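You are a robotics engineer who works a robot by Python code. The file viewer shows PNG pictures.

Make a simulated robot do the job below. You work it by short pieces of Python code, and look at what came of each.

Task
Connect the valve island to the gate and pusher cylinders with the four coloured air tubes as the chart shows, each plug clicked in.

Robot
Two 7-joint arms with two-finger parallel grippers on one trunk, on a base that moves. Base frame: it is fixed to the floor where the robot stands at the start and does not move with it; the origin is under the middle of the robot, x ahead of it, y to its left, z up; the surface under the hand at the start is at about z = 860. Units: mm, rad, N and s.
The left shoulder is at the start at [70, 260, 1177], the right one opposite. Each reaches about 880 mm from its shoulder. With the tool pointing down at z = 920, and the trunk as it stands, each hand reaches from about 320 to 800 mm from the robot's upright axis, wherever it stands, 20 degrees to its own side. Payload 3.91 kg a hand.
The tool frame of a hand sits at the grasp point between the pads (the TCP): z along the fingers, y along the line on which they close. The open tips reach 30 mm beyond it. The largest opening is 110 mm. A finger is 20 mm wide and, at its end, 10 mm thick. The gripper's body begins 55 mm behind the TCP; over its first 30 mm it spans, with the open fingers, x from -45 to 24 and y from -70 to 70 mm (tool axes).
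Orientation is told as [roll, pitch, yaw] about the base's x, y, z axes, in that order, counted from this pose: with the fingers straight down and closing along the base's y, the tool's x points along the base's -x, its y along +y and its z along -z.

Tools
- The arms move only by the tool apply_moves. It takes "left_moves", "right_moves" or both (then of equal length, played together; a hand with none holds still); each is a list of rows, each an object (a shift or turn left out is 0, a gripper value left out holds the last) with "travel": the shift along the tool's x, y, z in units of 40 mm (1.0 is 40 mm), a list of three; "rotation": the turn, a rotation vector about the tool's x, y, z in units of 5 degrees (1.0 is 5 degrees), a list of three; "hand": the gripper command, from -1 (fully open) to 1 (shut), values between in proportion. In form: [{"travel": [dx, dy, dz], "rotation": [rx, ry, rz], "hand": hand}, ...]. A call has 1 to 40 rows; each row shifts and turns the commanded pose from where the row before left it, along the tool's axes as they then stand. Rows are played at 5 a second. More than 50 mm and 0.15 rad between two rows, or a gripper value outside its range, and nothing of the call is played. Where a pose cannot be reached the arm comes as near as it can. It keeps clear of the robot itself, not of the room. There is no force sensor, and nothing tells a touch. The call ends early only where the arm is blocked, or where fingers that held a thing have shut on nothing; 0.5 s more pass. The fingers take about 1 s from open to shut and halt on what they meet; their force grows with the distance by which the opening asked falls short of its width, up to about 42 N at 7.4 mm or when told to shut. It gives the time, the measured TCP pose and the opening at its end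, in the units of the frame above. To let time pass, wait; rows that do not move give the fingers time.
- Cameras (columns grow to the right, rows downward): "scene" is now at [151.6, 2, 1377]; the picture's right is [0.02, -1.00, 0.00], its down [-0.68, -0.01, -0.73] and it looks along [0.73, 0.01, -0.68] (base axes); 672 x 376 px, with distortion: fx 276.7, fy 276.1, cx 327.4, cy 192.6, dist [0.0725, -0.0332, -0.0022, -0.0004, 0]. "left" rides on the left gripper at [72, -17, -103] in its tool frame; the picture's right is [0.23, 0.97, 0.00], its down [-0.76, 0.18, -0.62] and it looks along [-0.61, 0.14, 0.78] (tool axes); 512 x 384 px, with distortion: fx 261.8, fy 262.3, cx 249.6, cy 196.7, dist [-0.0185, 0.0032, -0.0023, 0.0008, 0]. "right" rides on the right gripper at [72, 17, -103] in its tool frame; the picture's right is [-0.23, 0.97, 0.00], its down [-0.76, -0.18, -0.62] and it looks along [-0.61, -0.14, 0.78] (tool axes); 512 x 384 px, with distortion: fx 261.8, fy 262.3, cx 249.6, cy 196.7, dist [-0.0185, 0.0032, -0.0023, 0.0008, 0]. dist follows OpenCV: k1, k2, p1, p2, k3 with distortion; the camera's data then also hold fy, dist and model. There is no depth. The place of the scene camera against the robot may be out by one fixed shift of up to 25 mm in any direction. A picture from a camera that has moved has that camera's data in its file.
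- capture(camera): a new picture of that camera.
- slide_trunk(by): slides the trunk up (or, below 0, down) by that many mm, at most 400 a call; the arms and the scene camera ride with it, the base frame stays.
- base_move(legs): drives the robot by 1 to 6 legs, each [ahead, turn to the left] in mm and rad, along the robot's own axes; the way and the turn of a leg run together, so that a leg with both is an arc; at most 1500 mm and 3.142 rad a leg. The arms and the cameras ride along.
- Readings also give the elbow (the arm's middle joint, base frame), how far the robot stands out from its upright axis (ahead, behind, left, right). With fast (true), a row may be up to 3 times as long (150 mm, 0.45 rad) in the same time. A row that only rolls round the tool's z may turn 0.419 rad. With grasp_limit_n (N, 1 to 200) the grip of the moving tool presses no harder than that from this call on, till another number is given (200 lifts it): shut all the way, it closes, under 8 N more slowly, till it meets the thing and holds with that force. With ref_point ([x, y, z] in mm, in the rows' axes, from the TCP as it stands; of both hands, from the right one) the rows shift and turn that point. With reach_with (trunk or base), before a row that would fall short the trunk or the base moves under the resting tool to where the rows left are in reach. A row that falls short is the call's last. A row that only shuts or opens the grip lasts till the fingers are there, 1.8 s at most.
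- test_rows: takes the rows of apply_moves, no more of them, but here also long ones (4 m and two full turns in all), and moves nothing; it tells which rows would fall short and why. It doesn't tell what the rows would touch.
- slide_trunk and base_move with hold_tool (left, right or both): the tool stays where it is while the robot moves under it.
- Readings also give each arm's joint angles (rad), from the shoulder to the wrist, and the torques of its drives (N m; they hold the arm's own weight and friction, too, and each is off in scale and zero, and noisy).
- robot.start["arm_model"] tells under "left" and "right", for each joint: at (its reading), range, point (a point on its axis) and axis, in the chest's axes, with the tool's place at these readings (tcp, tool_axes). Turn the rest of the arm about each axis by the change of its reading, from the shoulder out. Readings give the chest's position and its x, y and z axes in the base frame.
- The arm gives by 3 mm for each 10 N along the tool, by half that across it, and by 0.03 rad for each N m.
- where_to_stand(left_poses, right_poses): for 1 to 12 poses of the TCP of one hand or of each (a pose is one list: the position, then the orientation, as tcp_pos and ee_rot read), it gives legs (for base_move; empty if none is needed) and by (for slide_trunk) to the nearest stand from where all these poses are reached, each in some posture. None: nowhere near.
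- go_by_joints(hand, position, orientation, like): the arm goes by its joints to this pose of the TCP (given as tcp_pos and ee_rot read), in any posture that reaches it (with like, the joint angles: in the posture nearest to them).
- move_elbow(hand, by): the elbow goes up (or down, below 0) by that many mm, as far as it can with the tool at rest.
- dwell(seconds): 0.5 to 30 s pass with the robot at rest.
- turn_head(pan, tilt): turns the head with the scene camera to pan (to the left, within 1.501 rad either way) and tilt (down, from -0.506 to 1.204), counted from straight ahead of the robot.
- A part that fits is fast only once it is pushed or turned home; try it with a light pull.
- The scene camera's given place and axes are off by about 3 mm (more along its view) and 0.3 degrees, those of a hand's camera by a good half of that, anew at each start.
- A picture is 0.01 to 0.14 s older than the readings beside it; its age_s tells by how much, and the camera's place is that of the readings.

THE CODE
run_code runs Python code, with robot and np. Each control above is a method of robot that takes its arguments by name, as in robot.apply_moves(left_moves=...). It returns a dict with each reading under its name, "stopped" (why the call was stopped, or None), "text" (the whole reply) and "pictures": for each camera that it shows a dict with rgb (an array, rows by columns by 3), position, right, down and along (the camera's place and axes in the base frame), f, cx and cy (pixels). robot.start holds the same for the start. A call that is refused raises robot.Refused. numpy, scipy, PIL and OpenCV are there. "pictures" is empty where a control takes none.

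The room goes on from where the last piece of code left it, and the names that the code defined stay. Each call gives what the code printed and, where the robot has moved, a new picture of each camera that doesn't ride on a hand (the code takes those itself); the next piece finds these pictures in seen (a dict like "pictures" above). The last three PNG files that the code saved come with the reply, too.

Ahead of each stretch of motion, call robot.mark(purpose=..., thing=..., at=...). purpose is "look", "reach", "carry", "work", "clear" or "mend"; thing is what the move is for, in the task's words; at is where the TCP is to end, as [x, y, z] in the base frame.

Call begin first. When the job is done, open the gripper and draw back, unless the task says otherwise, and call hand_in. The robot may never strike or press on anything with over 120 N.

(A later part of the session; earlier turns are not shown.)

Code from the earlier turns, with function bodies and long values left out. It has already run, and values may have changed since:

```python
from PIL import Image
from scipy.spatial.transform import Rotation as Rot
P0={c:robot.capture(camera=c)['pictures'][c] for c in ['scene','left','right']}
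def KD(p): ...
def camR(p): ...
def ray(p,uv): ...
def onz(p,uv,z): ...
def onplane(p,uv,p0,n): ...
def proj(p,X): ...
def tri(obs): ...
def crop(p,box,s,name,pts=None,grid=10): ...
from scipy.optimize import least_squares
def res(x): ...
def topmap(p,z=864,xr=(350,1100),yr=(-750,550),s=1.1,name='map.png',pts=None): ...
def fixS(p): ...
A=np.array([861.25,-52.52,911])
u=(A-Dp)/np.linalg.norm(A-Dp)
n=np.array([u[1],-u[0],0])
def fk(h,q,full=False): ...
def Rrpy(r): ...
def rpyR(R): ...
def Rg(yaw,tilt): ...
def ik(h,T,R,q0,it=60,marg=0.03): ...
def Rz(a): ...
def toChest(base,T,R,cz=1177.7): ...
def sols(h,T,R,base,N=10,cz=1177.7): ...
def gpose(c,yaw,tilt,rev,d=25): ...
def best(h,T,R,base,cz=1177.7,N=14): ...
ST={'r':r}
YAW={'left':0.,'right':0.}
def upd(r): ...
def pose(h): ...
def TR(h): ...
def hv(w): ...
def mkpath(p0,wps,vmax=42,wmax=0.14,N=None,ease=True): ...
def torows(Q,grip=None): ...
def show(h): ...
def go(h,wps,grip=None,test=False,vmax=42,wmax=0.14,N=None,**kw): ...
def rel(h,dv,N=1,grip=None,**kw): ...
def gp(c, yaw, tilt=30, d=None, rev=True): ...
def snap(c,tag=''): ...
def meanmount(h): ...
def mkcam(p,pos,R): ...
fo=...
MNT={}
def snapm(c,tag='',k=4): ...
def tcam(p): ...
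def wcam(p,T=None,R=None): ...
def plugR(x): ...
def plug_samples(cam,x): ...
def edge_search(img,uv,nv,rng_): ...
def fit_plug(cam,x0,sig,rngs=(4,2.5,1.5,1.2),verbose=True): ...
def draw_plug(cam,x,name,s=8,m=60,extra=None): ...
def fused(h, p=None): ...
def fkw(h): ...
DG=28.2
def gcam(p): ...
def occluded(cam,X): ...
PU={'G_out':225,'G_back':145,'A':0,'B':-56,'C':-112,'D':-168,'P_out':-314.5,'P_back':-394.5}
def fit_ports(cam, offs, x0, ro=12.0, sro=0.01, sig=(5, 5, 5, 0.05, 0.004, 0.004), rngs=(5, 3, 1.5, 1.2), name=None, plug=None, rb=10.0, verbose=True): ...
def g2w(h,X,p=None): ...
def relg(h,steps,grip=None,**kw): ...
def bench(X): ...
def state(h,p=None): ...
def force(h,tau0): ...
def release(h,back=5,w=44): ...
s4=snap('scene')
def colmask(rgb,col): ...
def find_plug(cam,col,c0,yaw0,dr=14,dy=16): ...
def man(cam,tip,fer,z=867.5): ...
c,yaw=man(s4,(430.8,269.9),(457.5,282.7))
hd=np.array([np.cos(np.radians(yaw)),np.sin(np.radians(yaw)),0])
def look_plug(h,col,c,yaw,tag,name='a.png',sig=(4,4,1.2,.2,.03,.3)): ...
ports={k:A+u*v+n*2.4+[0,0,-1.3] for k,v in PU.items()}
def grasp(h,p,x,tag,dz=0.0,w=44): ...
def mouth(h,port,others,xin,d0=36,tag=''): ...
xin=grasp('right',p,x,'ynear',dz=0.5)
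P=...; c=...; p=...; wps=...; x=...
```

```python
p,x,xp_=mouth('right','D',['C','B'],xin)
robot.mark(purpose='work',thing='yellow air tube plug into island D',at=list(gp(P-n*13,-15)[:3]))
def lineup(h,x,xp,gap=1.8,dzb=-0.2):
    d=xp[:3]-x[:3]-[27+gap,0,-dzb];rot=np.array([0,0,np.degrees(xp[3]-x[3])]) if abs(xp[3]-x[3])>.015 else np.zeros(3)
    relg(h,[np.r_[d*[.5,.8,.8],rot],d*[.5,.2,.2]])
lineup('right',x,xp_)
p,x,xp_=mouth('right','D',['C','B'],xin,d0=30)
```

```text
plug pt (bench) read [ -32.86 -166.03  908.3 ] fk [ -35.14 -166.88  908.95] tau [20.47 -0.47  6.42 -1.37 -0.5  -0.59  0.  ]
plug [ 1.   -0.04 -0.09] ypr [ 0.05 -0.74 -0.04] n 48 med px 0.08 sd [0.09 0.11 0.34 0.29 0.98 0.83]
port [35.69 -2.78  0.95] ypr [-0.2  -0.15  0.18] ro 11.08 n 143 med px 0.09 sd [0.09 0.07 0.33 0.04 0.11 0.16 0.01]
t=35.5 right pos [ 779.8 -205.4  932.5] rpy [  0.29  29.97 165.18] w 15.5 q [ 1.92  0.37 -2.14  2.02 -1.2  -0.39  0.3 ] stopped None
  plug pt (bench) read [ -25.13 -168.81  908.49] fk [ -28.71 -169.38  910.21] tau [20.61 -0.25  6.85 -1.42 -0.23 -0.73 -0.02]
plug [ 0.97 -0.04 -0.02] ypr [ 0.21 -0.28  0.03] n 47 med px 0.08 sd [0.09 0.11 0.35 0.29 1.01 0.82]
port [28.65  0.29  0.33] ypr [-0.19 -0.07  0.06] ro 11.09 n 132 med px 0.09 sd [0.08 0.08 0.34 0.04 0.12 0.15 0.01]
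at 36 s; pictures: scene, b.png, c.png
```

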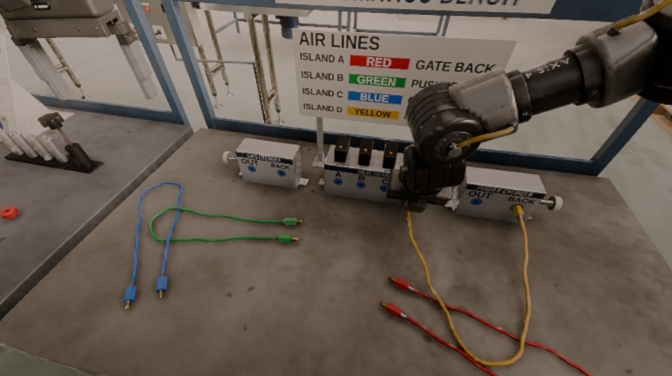

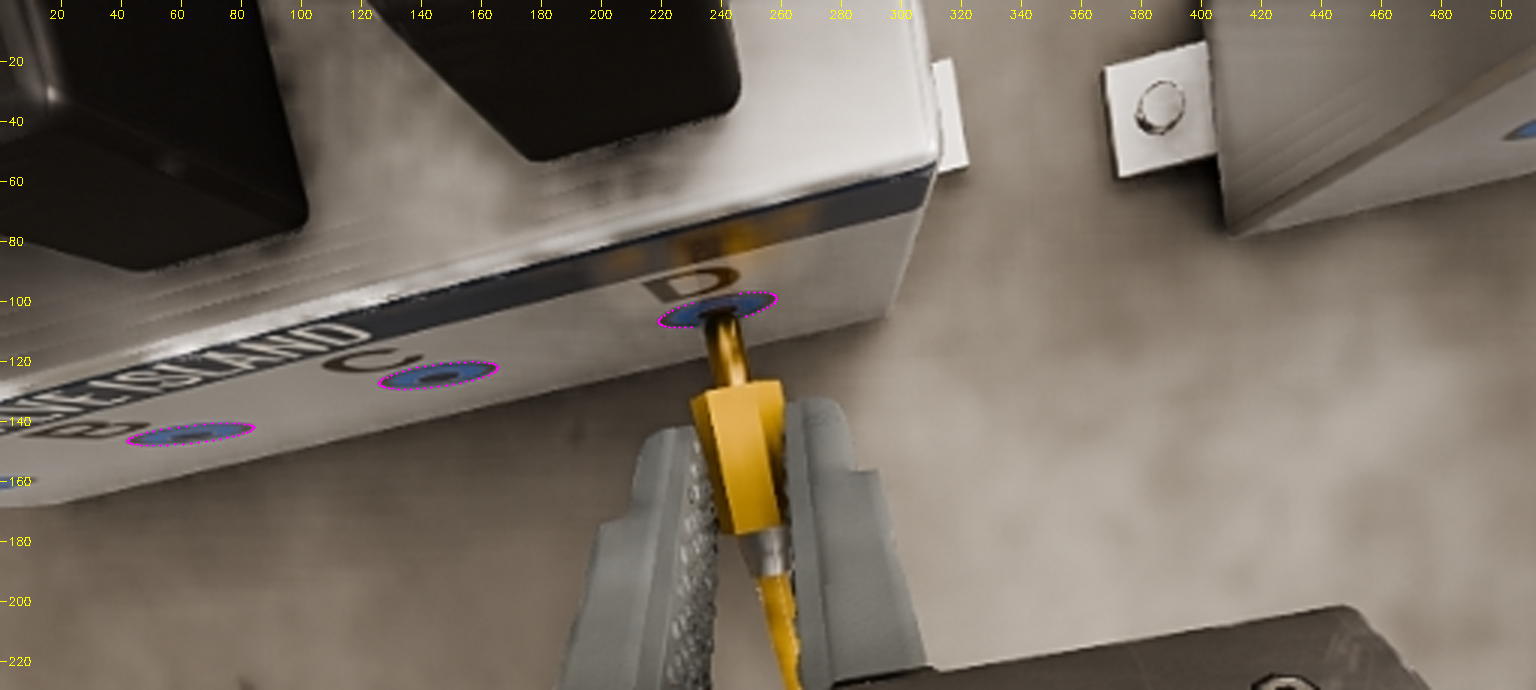

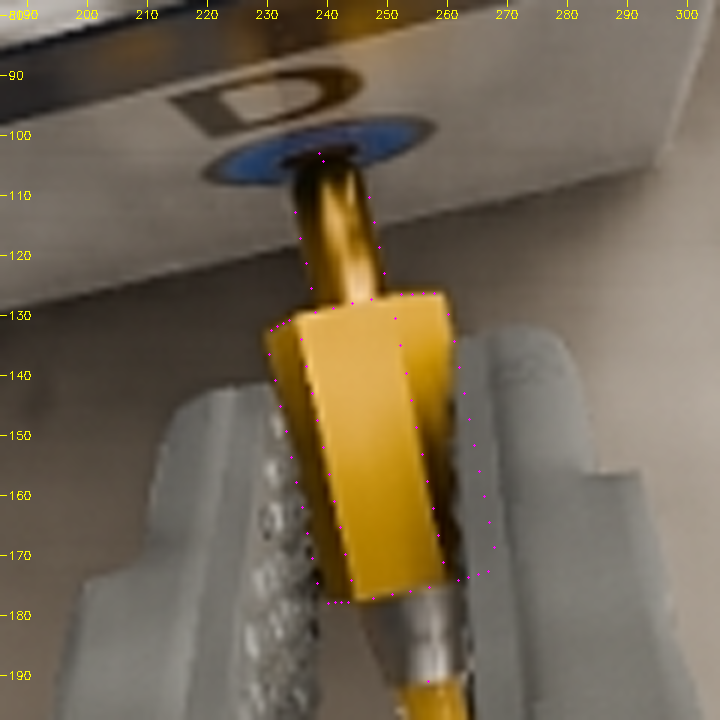

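```python
def press(h,port,others,x,xp,lag=10,pull=5):
    tau0=np.array(ST['r'][h+'_joint torques']);offs=[0]+[PU[k]-PU[port] for k in others]
    T0,R_=fused(h);b0=bench(T0+R_[:,2]*DG)[0]
    need=xp[0]-x[0]-12.9;D_=need+lag;w=np.array([.08,.14,.19,.19,.17,.13,.10])
    st=[np.array([D_*k,0,-0.9*k*(i>1)]) for i,k in enumerate(w)];st[0]+=[0,xp[1]-x[1],(xp[2]-x[2]-.3)*.6]
    relg(h,st);F1=force(h,tau0);print('F push',F1)
    p=snapm(h,'home_'+port);state(h,p);T1,R_=fused(h,p);moved=bench(T1+R_[:,2]*DG)[0]-b0;print('needed',round(need,1),'moved',round(moved,1))
    x1=fit_ports(gcam(p),offs,[x[0]+13,0,x[2],0,-.015,0],ro=11.09,plug=x);i1=crop(p,(205,100,295,200),8,None)
    if moved<need-3 or ST['r']['stopped']:
        Image.fromarray(i1).save('a.png');return False
    k=(lag+pull)/15;relg(h,[[-6*k,0,.4],[-5*k,0,.3],[-2.5*k,0,.1],[-1.5*k,0,0]]);F2=force(h,tau0);print('F pull',F2)
    p=snapm(h,'pull_'+port);state(h,p)
    x2=fit_ports(gcam(p),offs,[x[0]+13,0,x[2],0,.008,0],ro=11.09,plug=x);print('gap under pull',round(x2[0]-x[0]-13,2))
    Image.fromarray(np.hstack([i1,crop(p,(205,100,295,200),8,None)])).save('a.png')
    return x2[0]-x[0]-13<0.6
ok=press('right','D',['C','B'],x,xp_);print(ok)
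```

```text
t=37.2 right pos [ 793.3 -208.7  933.7] rpy [  0.23  29.22 165.41] w 15.5 q [ 1.91  0.39 -2.13  1.94 -1.17 -0.35  0.2 ] stopped None
F push [16.19 -1.37  0.33]
  plug pt (bench) read [ -11.13 -168.22  909.46] fk [ -11.49 -170.19  907.98] tau [25.08  2.67  6.01 -7.55 -1.39 -3.63  0.01]
needed 14.8 moved 14.0
port [13.98  0.98  0.11] ypr [-0.4  -0.53  0.18] ro 11.09 n 97 med px 0.17 sd [0.11 0.17 0.75 0.05 0.17 0.3  0.01]
t=38.2 right pos [ 792.3 -209.2  933.3] rpy [  0.11  30.54 165.13] w 15.5 q [ 1.91  0.38 -2.13  1.98 -1.19 -0.39  0.25] stopped None
F pull [-10.4   -1.66  -0.87]
  plug pt (bench) read [ -10.94 -169.24  909.12] fk [ -16.   -169.26  911.12] tau [18.24 -1.59  5.34  2.17  0.03  1.38  0.07]
port [14.1   0.   -0.18] ypr [-0.17  0.52  0.02] ro 11.09 n 110 med px 0.15 sd [0.07 0.13 0.46 0.04 0.14 0.2  0.01]
gap under pull 0.13
True
at 38 s; pictures: scene, a.png
```

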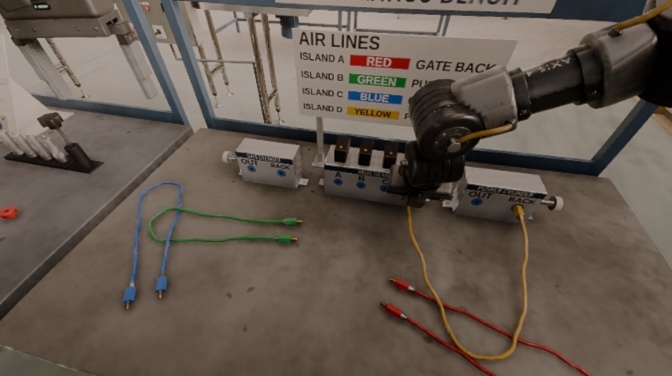

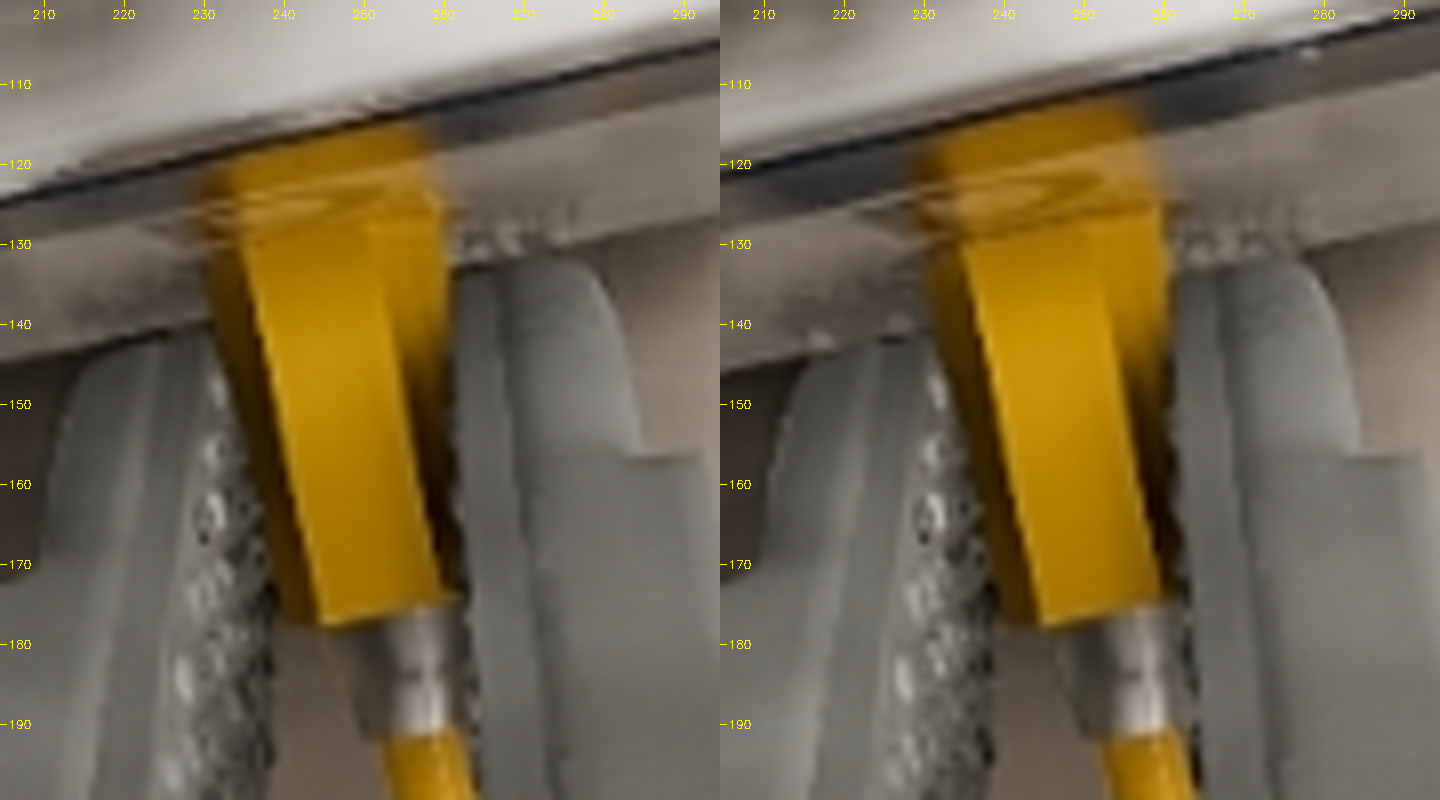

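```python
robot.mark(purpose='clear',thing='yellow air tube plug in island D',at=list(pose('right')[:3]))
release('right')
s5=snap('scene');crop(s5,(110,170,320,320),6,'a.png',pts=proj(s5,[[777.5,63.5,867.5],[728,72.5,867.5]]))
def go2(wl,wr,gl=None,gr=None,test=False,vl=40,vr=36,dl=0,dr=0):
    Ql=mkpath(pose('left'),wl,vl);Qr=mkpath(pose('right'),wr,vr);a=[{'travel':[0,0,0]}]*dl+torows(Ql,gl);b=[{'travel':[0,0,0]}]*dr+torows(Qr,gr);N=max(len(a),len(b))
    a+=[{'travel':[0,0,0]}]*(N-len(a));b+=[{'travel':[0,0,0]}]*(N-len(b))
    if test:
        t=robot.test_rows(left_moves=a,right_moves=b);print(N,t['text']);return t
    r=upd(robot.apply_moves(left_moves=a,right_moves=b));YAW['left']=Ql[-1,5];YAW['right']=Qr[-1,5];show('left');show('right');return r
c=np.array([778,63.5,867.5]);yaw=-92-360
wl=[gp(c+[0,25,130],yaw+45,tilt=25),gp(c+[0,0,48],yaw)]
wr=[gp(P-n*30+[0,0,42],-15),gp([735,-300,995],-20),gp([715,-420,1010],-25)]
t=go2(wl,wr,44,44,test=True)
t=go('left',wl+[gp(c,yaw),gp([765,0,925],-45-360),gp(ports['B']-n*60,-375),gp(ports['B']-n*3,-375)],test=True,wmax=.3)
```

```text
t=39.1 right pos [ 790.6 -210.   932.5] rpy [  0.34  30.02 165.3 ] w 44.5 q [ 1.91  0.39 -2.13  1.97 -1.18 -0.38  0.24] stopped None
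36 every row is in reach
26 rows: every row is in reach
at 39 s; pictures: scene, a.png
```

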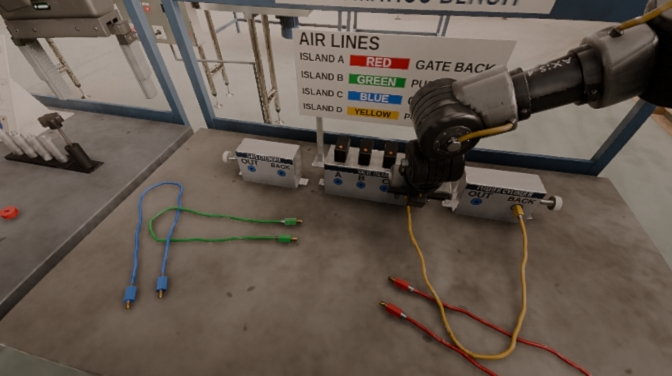

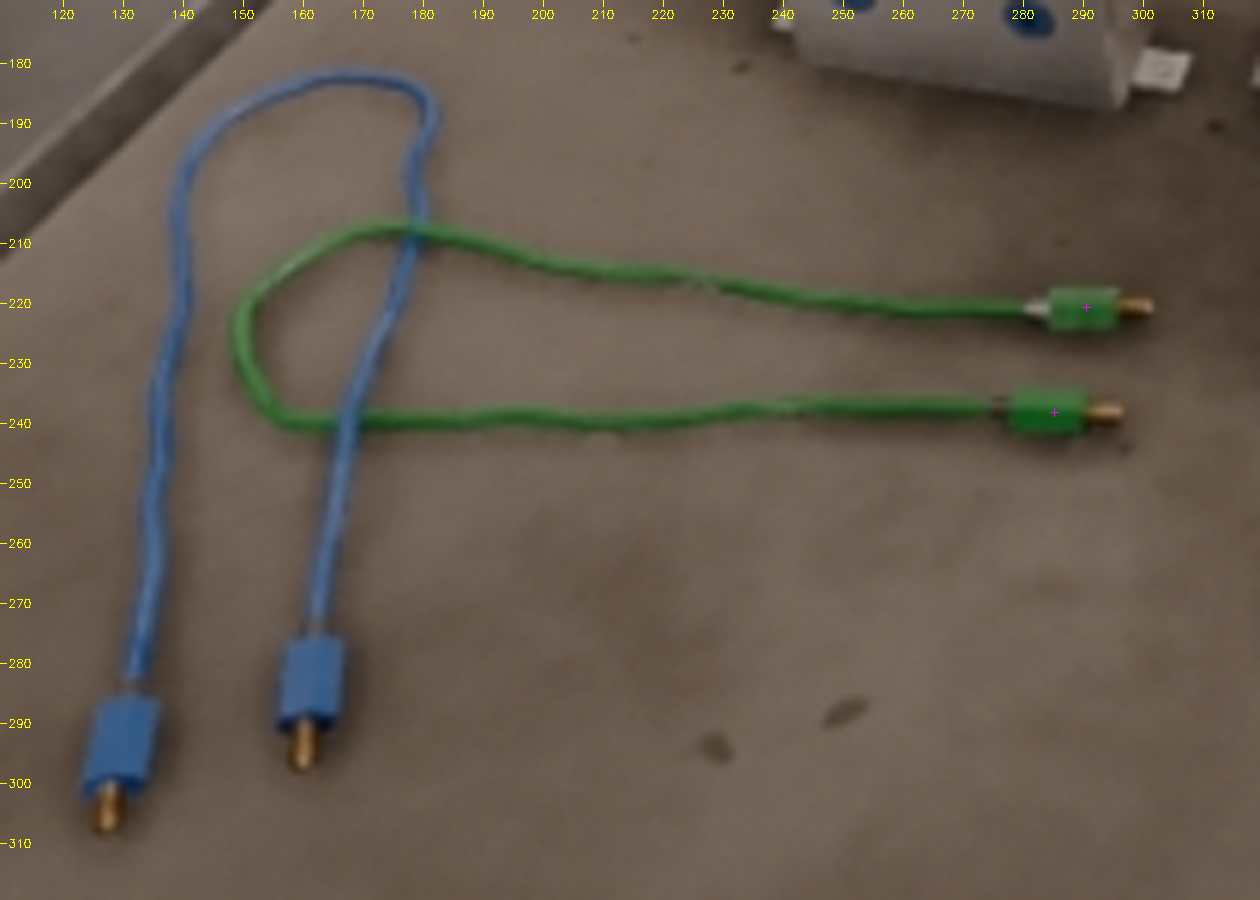

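```python
robot.mark(purpose='reach',thing='green air tube, far plug',at=list(gp(c,yaw)[:3]))
r=go2(wl,wr,44,44)
p=snapm('left','pre_gfar')
Image.fromarray(np.hstack([crop(p,(185,115,225,175),10,None,grid=5),crop(p,(275,135,315,195),10,None,grid=5)])).save('b.png')
crop(p,(0,0,512,384),2,'a.png',grid=40)
```

```text
t=46.8 left pos [777.9  78.3 942.2] rpy [   0.     30.08 -272.17] w 43.5 q [ 1.89  0.38 -2.17  1.67 -0.53  0.39 -1.76] stopped None
t=46.8 right pos [ 704.6 -413.  1034.3] rpy [  0.    29.79 154.99] w 44.5 q [ 2.35  0.96 -2.27  2.28 -1.32 -0.23  0.08] stopped None
at 47 s; pictures: scene, b.png, a.png
```

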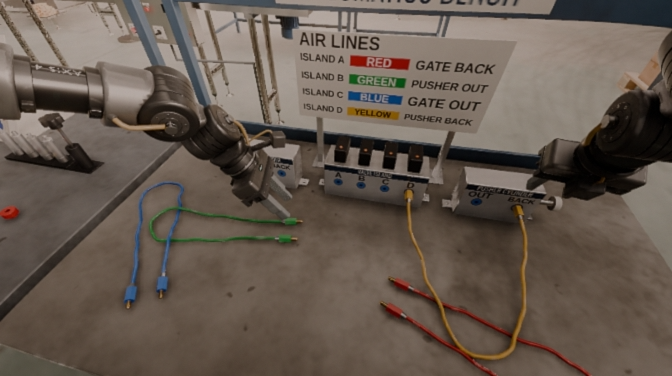

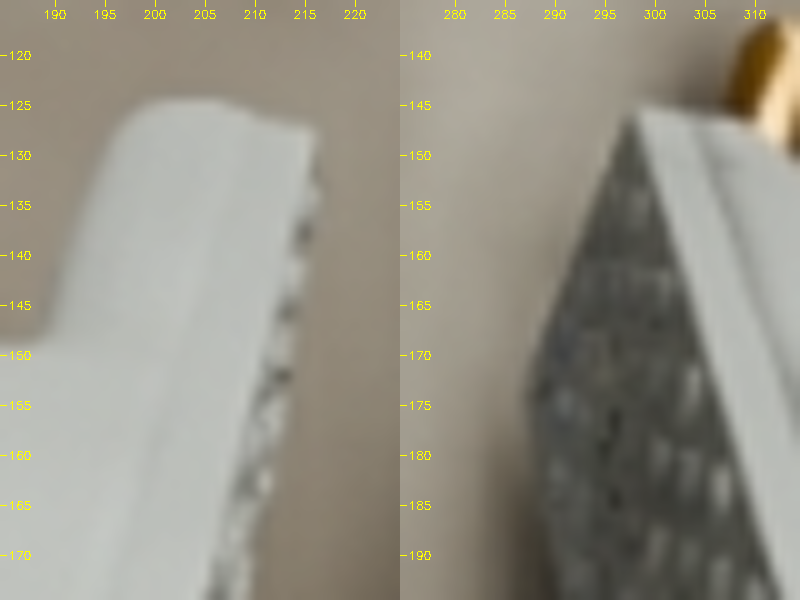

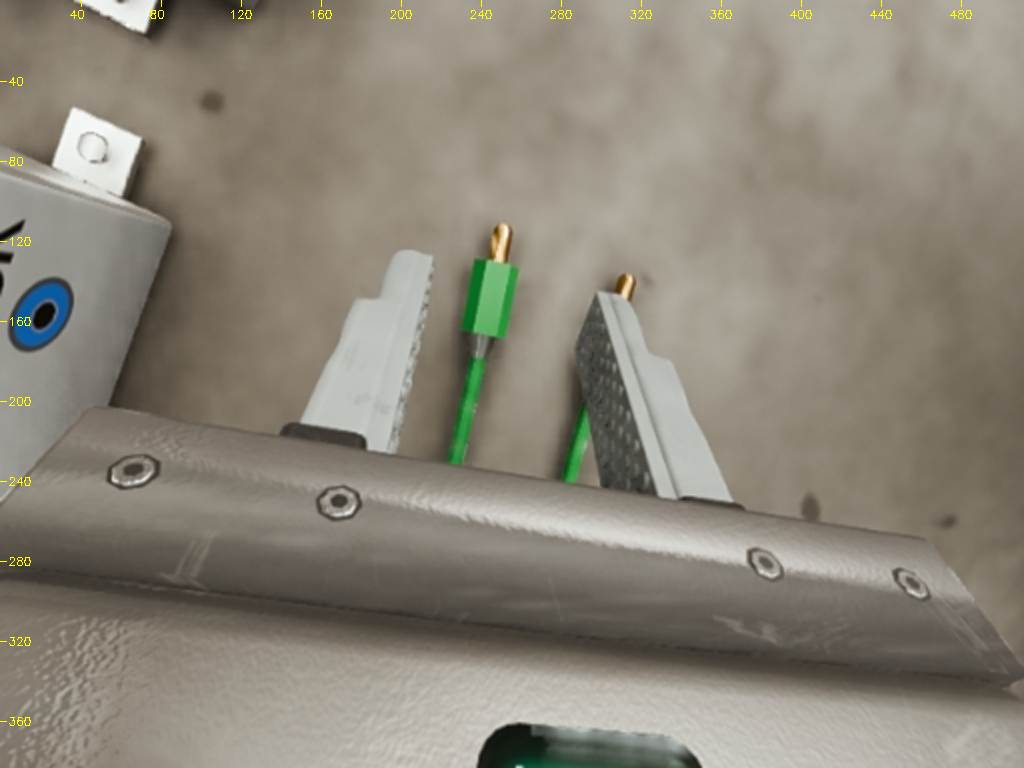

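```python
fo['left']+=[(1,-1,43.5,(216.4,127.2)),(1,1,43.5,(297.8,144.9)),(-1,1,43.5,(287,173.3))]
scr={'right':[(64.3,285.2),(132.8,275.7),(332.7,246.8),(429.5,231.8)],'left':[(66.2,235),(169,250.8),(382.3,281.5),(455.3,291.4)]}
mm={h:meanmount(h) for h in fo}
def f(x):
    out=[]
    for i,h in enumerate(['right','left']):
        cam=mkcam(P0[h],x[6*i:6*i+3],Rot.from_rotvec(x[6*i+3:6*i+6]).as_matrix()@mm[h][1])
        out+=[(proj(cam,[sx*x[12],sy*(w/2+x[13]),30])-uv)/.35 for sx,sy,w,uv in fo[h]]
        out+=[(proj(cam,[x[14],y_,x[17]])-uv)/.35 for y_,uv in zip([-x[15],-x[16],x[16],x[15]],scr[h])]
        out+=[x[6*i+3:6*i+6]/.003]
    return np.concatenate(out)
s=least_squares(f,np.r_[mm['right'][0],0,0,0,mm['left'][0],0,0,0,9.6,.6,24,50,28,-62],x_scale='jac');print(s.x,np.degrees(s.x[3:6]),np.degrees(s.x[9:12]),np.abs(s.fun).max(),mm['left'][0],MNT['right'][0])
MNT['left']=(s.x[6:9],Rot.from_rotvec(s.x[9:12]).as_matrix()@mm['left'][1])
p,x=look_plug('left','green',c,yaw,'pre_gfar');print(p['T'],fkw('left')[0])
```

```text
[  72.51   17.52 -104.03    0.     -0.      0.     69.62  -18.56 -100.74    0.      0.      0.      9.67    0.83   22.83   46.35   25.45  -64.11] [ 0.13 -0.02  0.11] [0.01 0.03 0.14] 1.2065615737237425 [  73.52  -17.72 -102.83] [  72.29   16.87 -103.47]
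coarse 1.0 [778.   61.5 867.5] -452.0
plug [777.57  61.   865.88] ypr [-452.58    0.01   -0.51] n 72 med px 0.15 sd [0.1  0.1  0.66 0.3  1.03 0.7 ]
[777.42  78.51 942.19] [775.6   78.73 943.16]
at 47 s; pictures: a.png
```

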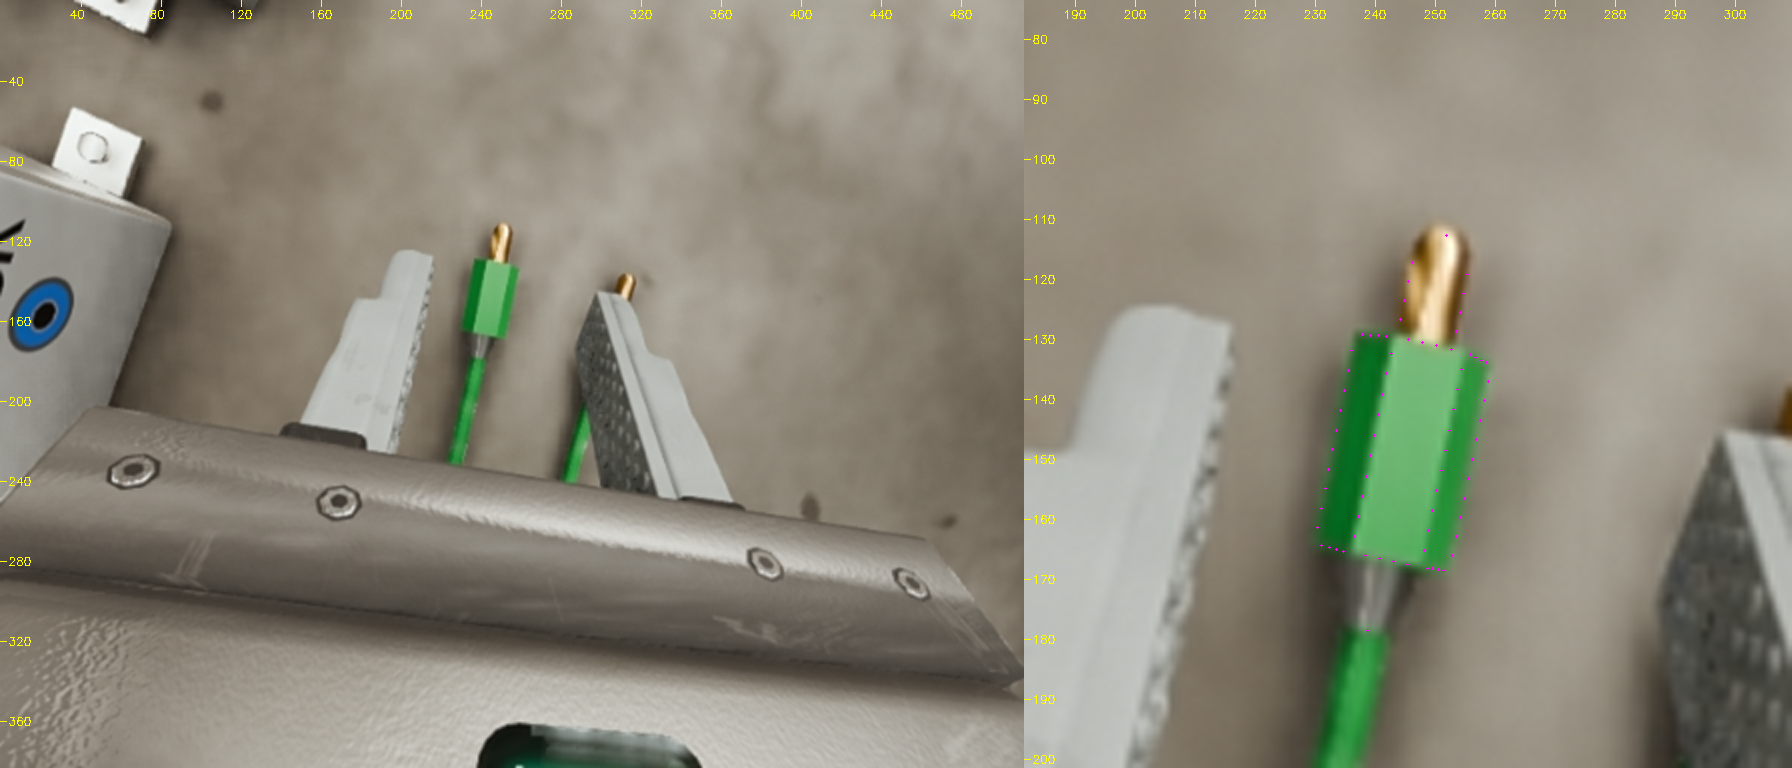

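```python
xin=grasp('left',p,x,'gfar',dz=0.8);c=x[:3]
P=ports['B']
wps=[gp(c+[-4,-2,38],-80-360),gp([765,25,930],-45-360),gp(P-n*80+u*25+[0,0,10],-18-360),gp(P-n*36,-375)]
t=go('left',wps+[gp(P-n*3,-375)],test=True,wmax=.11)
```

```text
t=48.1 left pos [779.   75.3 890.9] rpy [   0.06   29.68 -272.11] w 43.4 q [ 1.78  0.36 -2.2   1.62 -0.5   0.33 -1.8 ] stopped None
plug [-0.6   0.31  0.05] ypr [-0.33  0.41 -0.5 ] n 70 med px 0.15 sd [0.07 0.08 0.37 0.22 0.75 0.5 ]
  plug pt (bench) read [-109.44   88.55  866.35] fk [-111.56   88.21  866.4 ] tau [24.48  3.17  7.71  1.89  0.52 -0.56  0.22]
t=49.1 left pos [779.4  76.1 891.2] rpy [   0.     29.97 -272.22] w 15.3 q [ 1.78  0.36 -2.2   1.62 -0.5   0.34 -1.81] stopped None
plug [-0.42 -0.09  0.41] ypr [-0.88  1.36 -0.14] n 46 med px 0.07 sd [0.09 0.13 0.4  0.28 0.98 0.93]
15 rows: every row is in reach
at 49 s; pictures: scene, a.png
```

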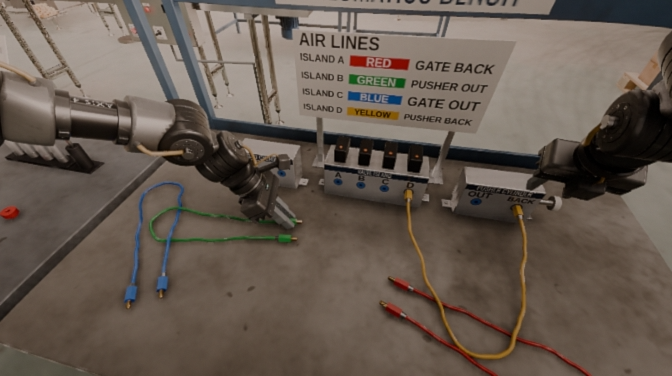

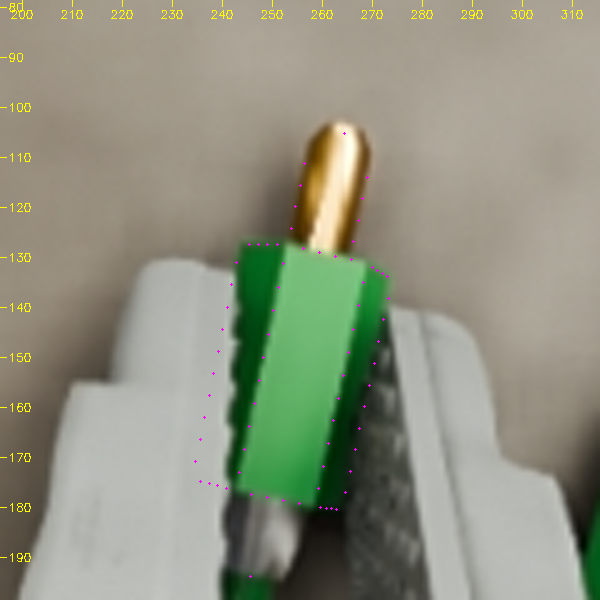

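```python
robot.mark(purpose='carry',thing='green air tube plug to island B',at=list(gp(P-n*13,-15)[:3]))
go('left',[gp(c+[-4,-2,38],-80-360),gp([755,30,935],-38-360)],vmax=30,wmax=.11)
s6=snap('scene');topmap(s6,xr=(450,1000),yr=(-300,520),s=1.6,name='a.png')
```

```text
t=51.4 left pos [744.4  38.6 957.5] rpy [   0.11   30.08 -218.08] w 15.3 q [ 1.93  0.25 -2.04  2.01 -0.82 -0.29 -0.54] stopped None
at 52 s; pictures: scene, a.png
```

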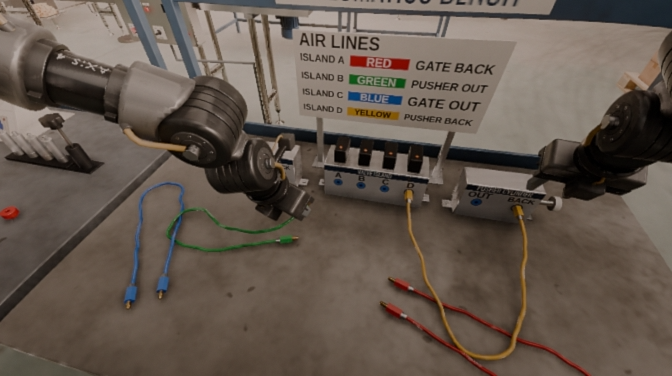

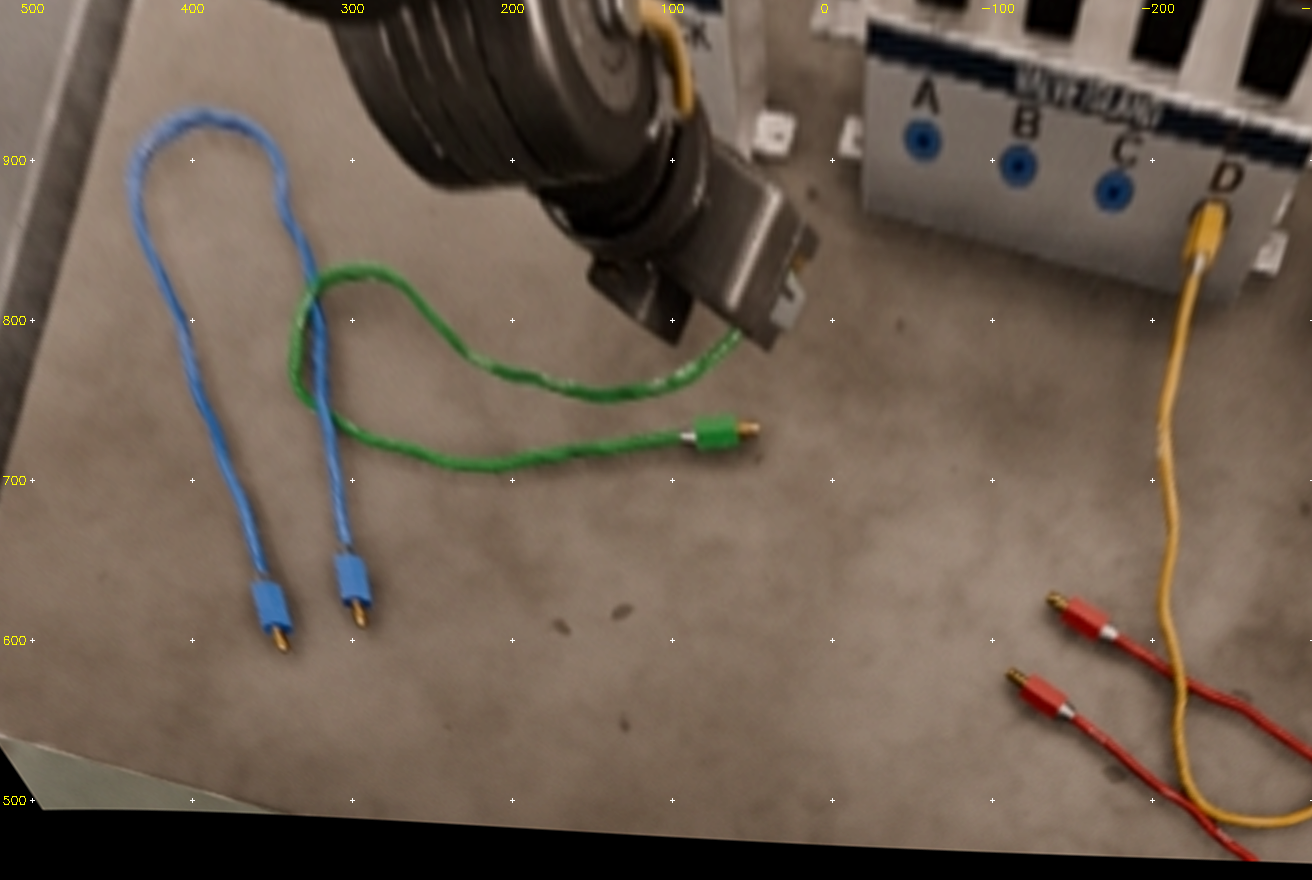

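```python
go('left',[gp(P-n*78+u*20+[0,0,10],-19-360),gp(P-n*36,-375)],vmax=30,wmax=.11)
p,x,xp_=mouth('left','B',['A','C'],xin)
s6=snap('scene');topmap(s6,xr=(450,1000),yr=(-300,520),s=1.6,name='a.png')
```

```text
t=53.7 left pos [800.5 -96.1 934.1] rpy [  -0.46   30.14 -195.27] w 15.3 q [ 1.85 -0.24 -2.03  1.43 -1.01 -0.18 -0.15] stopped None
  plug pt (bench) read [-33.86 -57.2  909.68] fk [-36.86 -57.84 909.79] tau [25.01  7.02  9.29 -1.14  0.39 -1.1   0.21]
plug [-0.41 -0.    0.45] ypr [-1.03  1.17  0.5 ] n 43 med px 0.07 sd [0.08 0.14 0.35 0.29 1.   0.99]
port [36.77  0.36 -0.02] ypr [-0.01  0.03 -0.35] ro 11.08 n 144 med px 0.08 sd [0.03 0.05 0.11 0.04 0.1  0.15 0.02]
at 54 s; pictures: scene, b.png, c.png, a.png
```

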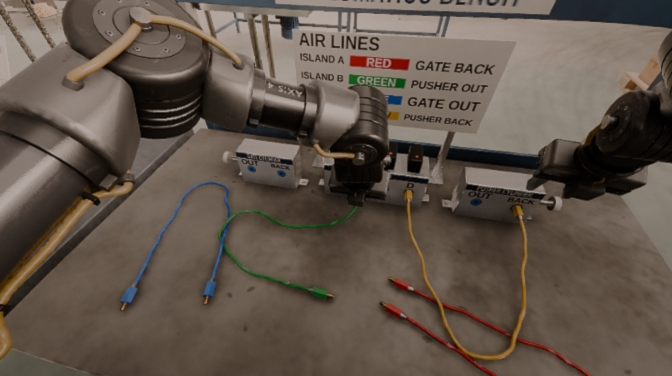

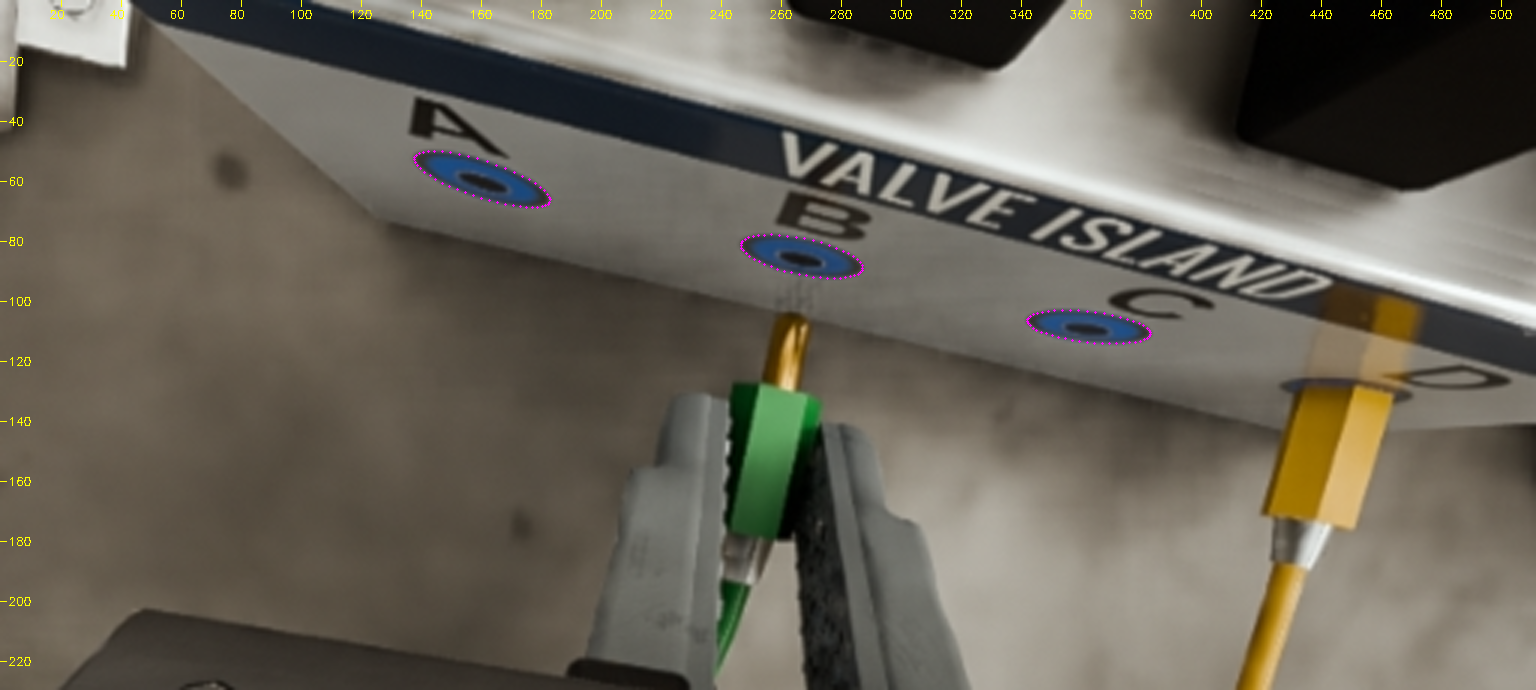

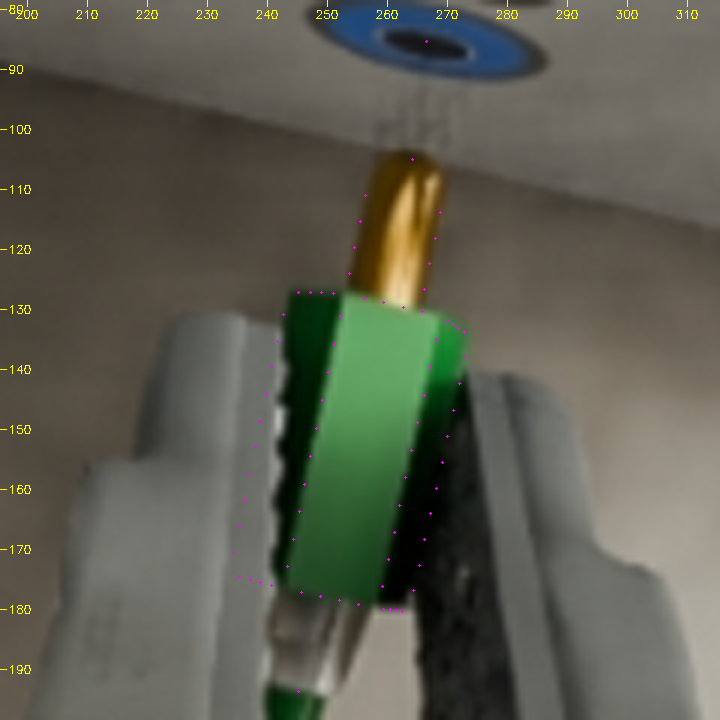

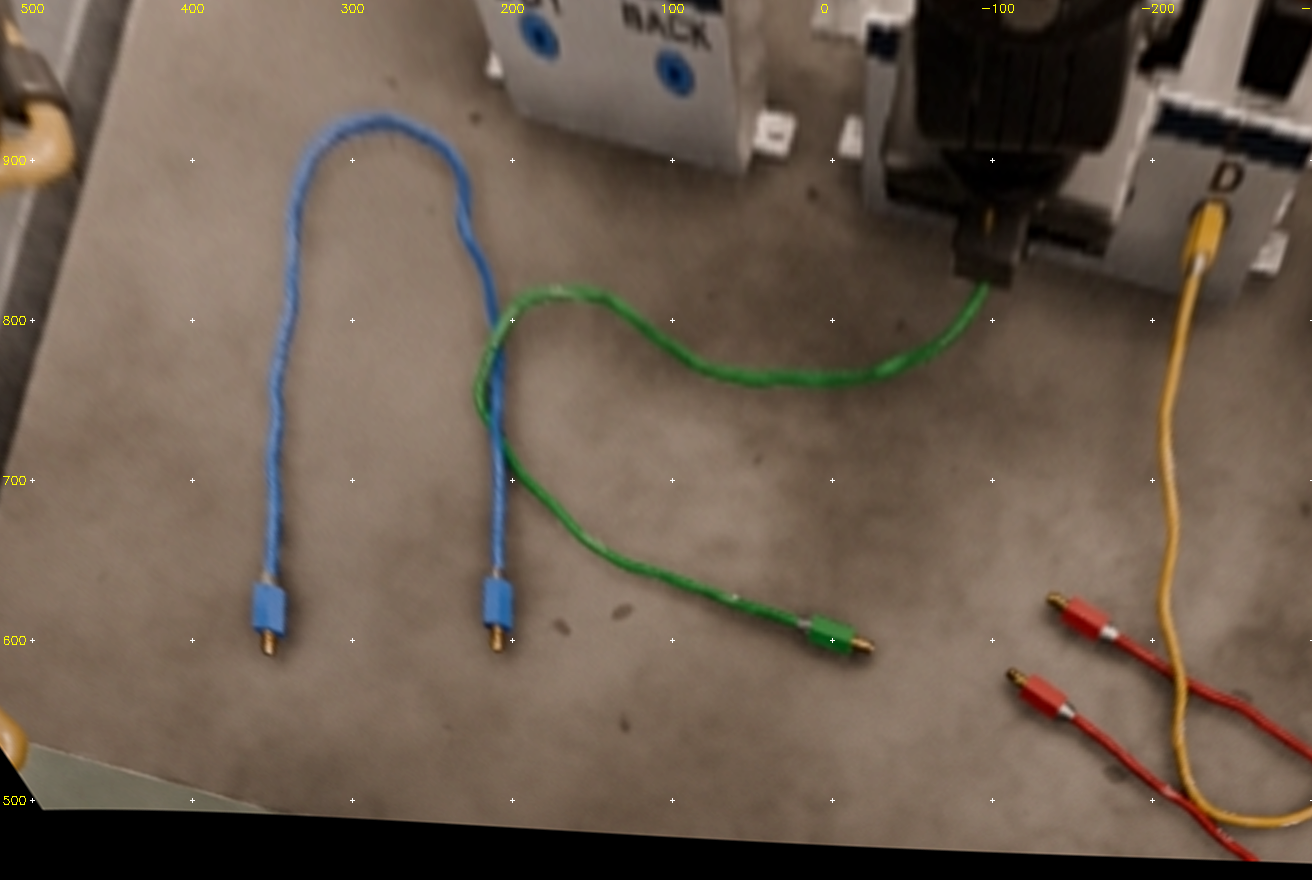

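```python
def lineup(h,x,xp,gap=2.0,dzb=-0.1):
    d=xp[:3]-x[:3]-[27+gap,0,-dzb];a=xp[3]-x[3]
    if abs(a)<.012: a=0
    d[1]-=27*x[3]+41*a
    relg(h,[np.r_[d*[.5,.8,.8],0,0,np.degrees(a)],d*[.5,.2,.2]])
def plug_in(h,port,others,xin,x,xp,thing):
    robot.mark(purpose='work',thing=thing,at=list(gp(ports[port]-n*13,-15)[:3]))
    lineup(h,x,xp);p,x,xp=mouth(h,port,others,xin,d0=29)
    x=x.copy();x[1]+=20*x[3];e=xp[:3]-x[:3];print('error at mouth',e)
    if abs(e[1])<1.2 and abs(e[2])<1.3 and 26<e[0]<33:
        return press(h,port,others,x,xp),x,xp
    return None,x,xp
ok,x,xp_=plug_in('left','B',['A','C'],xin,x,xp_,'green air tube plug into island B');print(ok)
```

```text
t=54.7 left pos [808.8 -97.8 934.2] rpy [  -0.52   29.97 -194.24] w 15.3 q [ 1.84 -0.25 -2.04  1.38 -1.01 -0.17 -0.16] stopped None
  plug pt (bench) read [-24.75 -57.14 909.46] fk [-28.13 -57.01 909.32] tau [26.    6.62  9.62 -0.15  0.43 -1.14  0.31]
plug [-0.35 -0.13  0.41] ypr [-0.87  0.8  -0.49] n 44 med px 0.07 sd [0.09 0.14 0.34 0.28 0.98 1.  ]
port [28.54 -0.78  0.1 ] ypr [-1.02  0.18 -0.04] ro 11.08 n 112 med px 0.17 sd [0.06 0.06 0.22 0.05 0.13 0.19 0.02]
error at mouth [28.89 -0.34 -0.3 ]
t=56.6 left pos [ 825.5 -101.8  933.6] rpy [  -0.57   29.22 -194.47] w 15.3 q [ 1.8  -0.26 -2.02  1.26 -1.03 -0.13 -0.26] stopped None
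F push [21.63 -0.45  0.43]
  plug pt (bench) read [ -8.96 -56.96 909.35] fk [ -9.64 -57.72 908.56] tau [31.74  9.36  8.29 -6.42  1.91 -5.29  0.36]
needed 16.0 moved 15.8
port [13.44 -0.58  1.66] ypr [-0.   -1.24  0.01] ro 11.09 n 89 med px 0.25 sd [0.04 0.12 0.29 0.03 0.17 0.21 0.01]
t=57.7 left pos [ 823.7 -101.5  932.3] rpy [  -0.34   30.71 -194.07] w 15.3 q [ 1.81 -0.25 -2.01  1.32 -1.03 -0.18 -0.22] stopped None
F pull [-13.7    0.77   0.63]
  plug pt (bench) read [ -9.87 -56.15 908.57] fk [-14.18 -57.41 911.02] tau [23.77  4.95  9.53  2.96 -0.41  1.56  0.25]
port [14.08 -1.3   0.28] ypr [ 0.12 -0.2   1.42] ro 11.09 n 84 med px 0.36 sd [0.04 0.15 0.28 0.05 0.2  0.42 0.01]
gap under pull 1.44
False
at 58 s; pictures: scene, b.png, c.png, a.png
```

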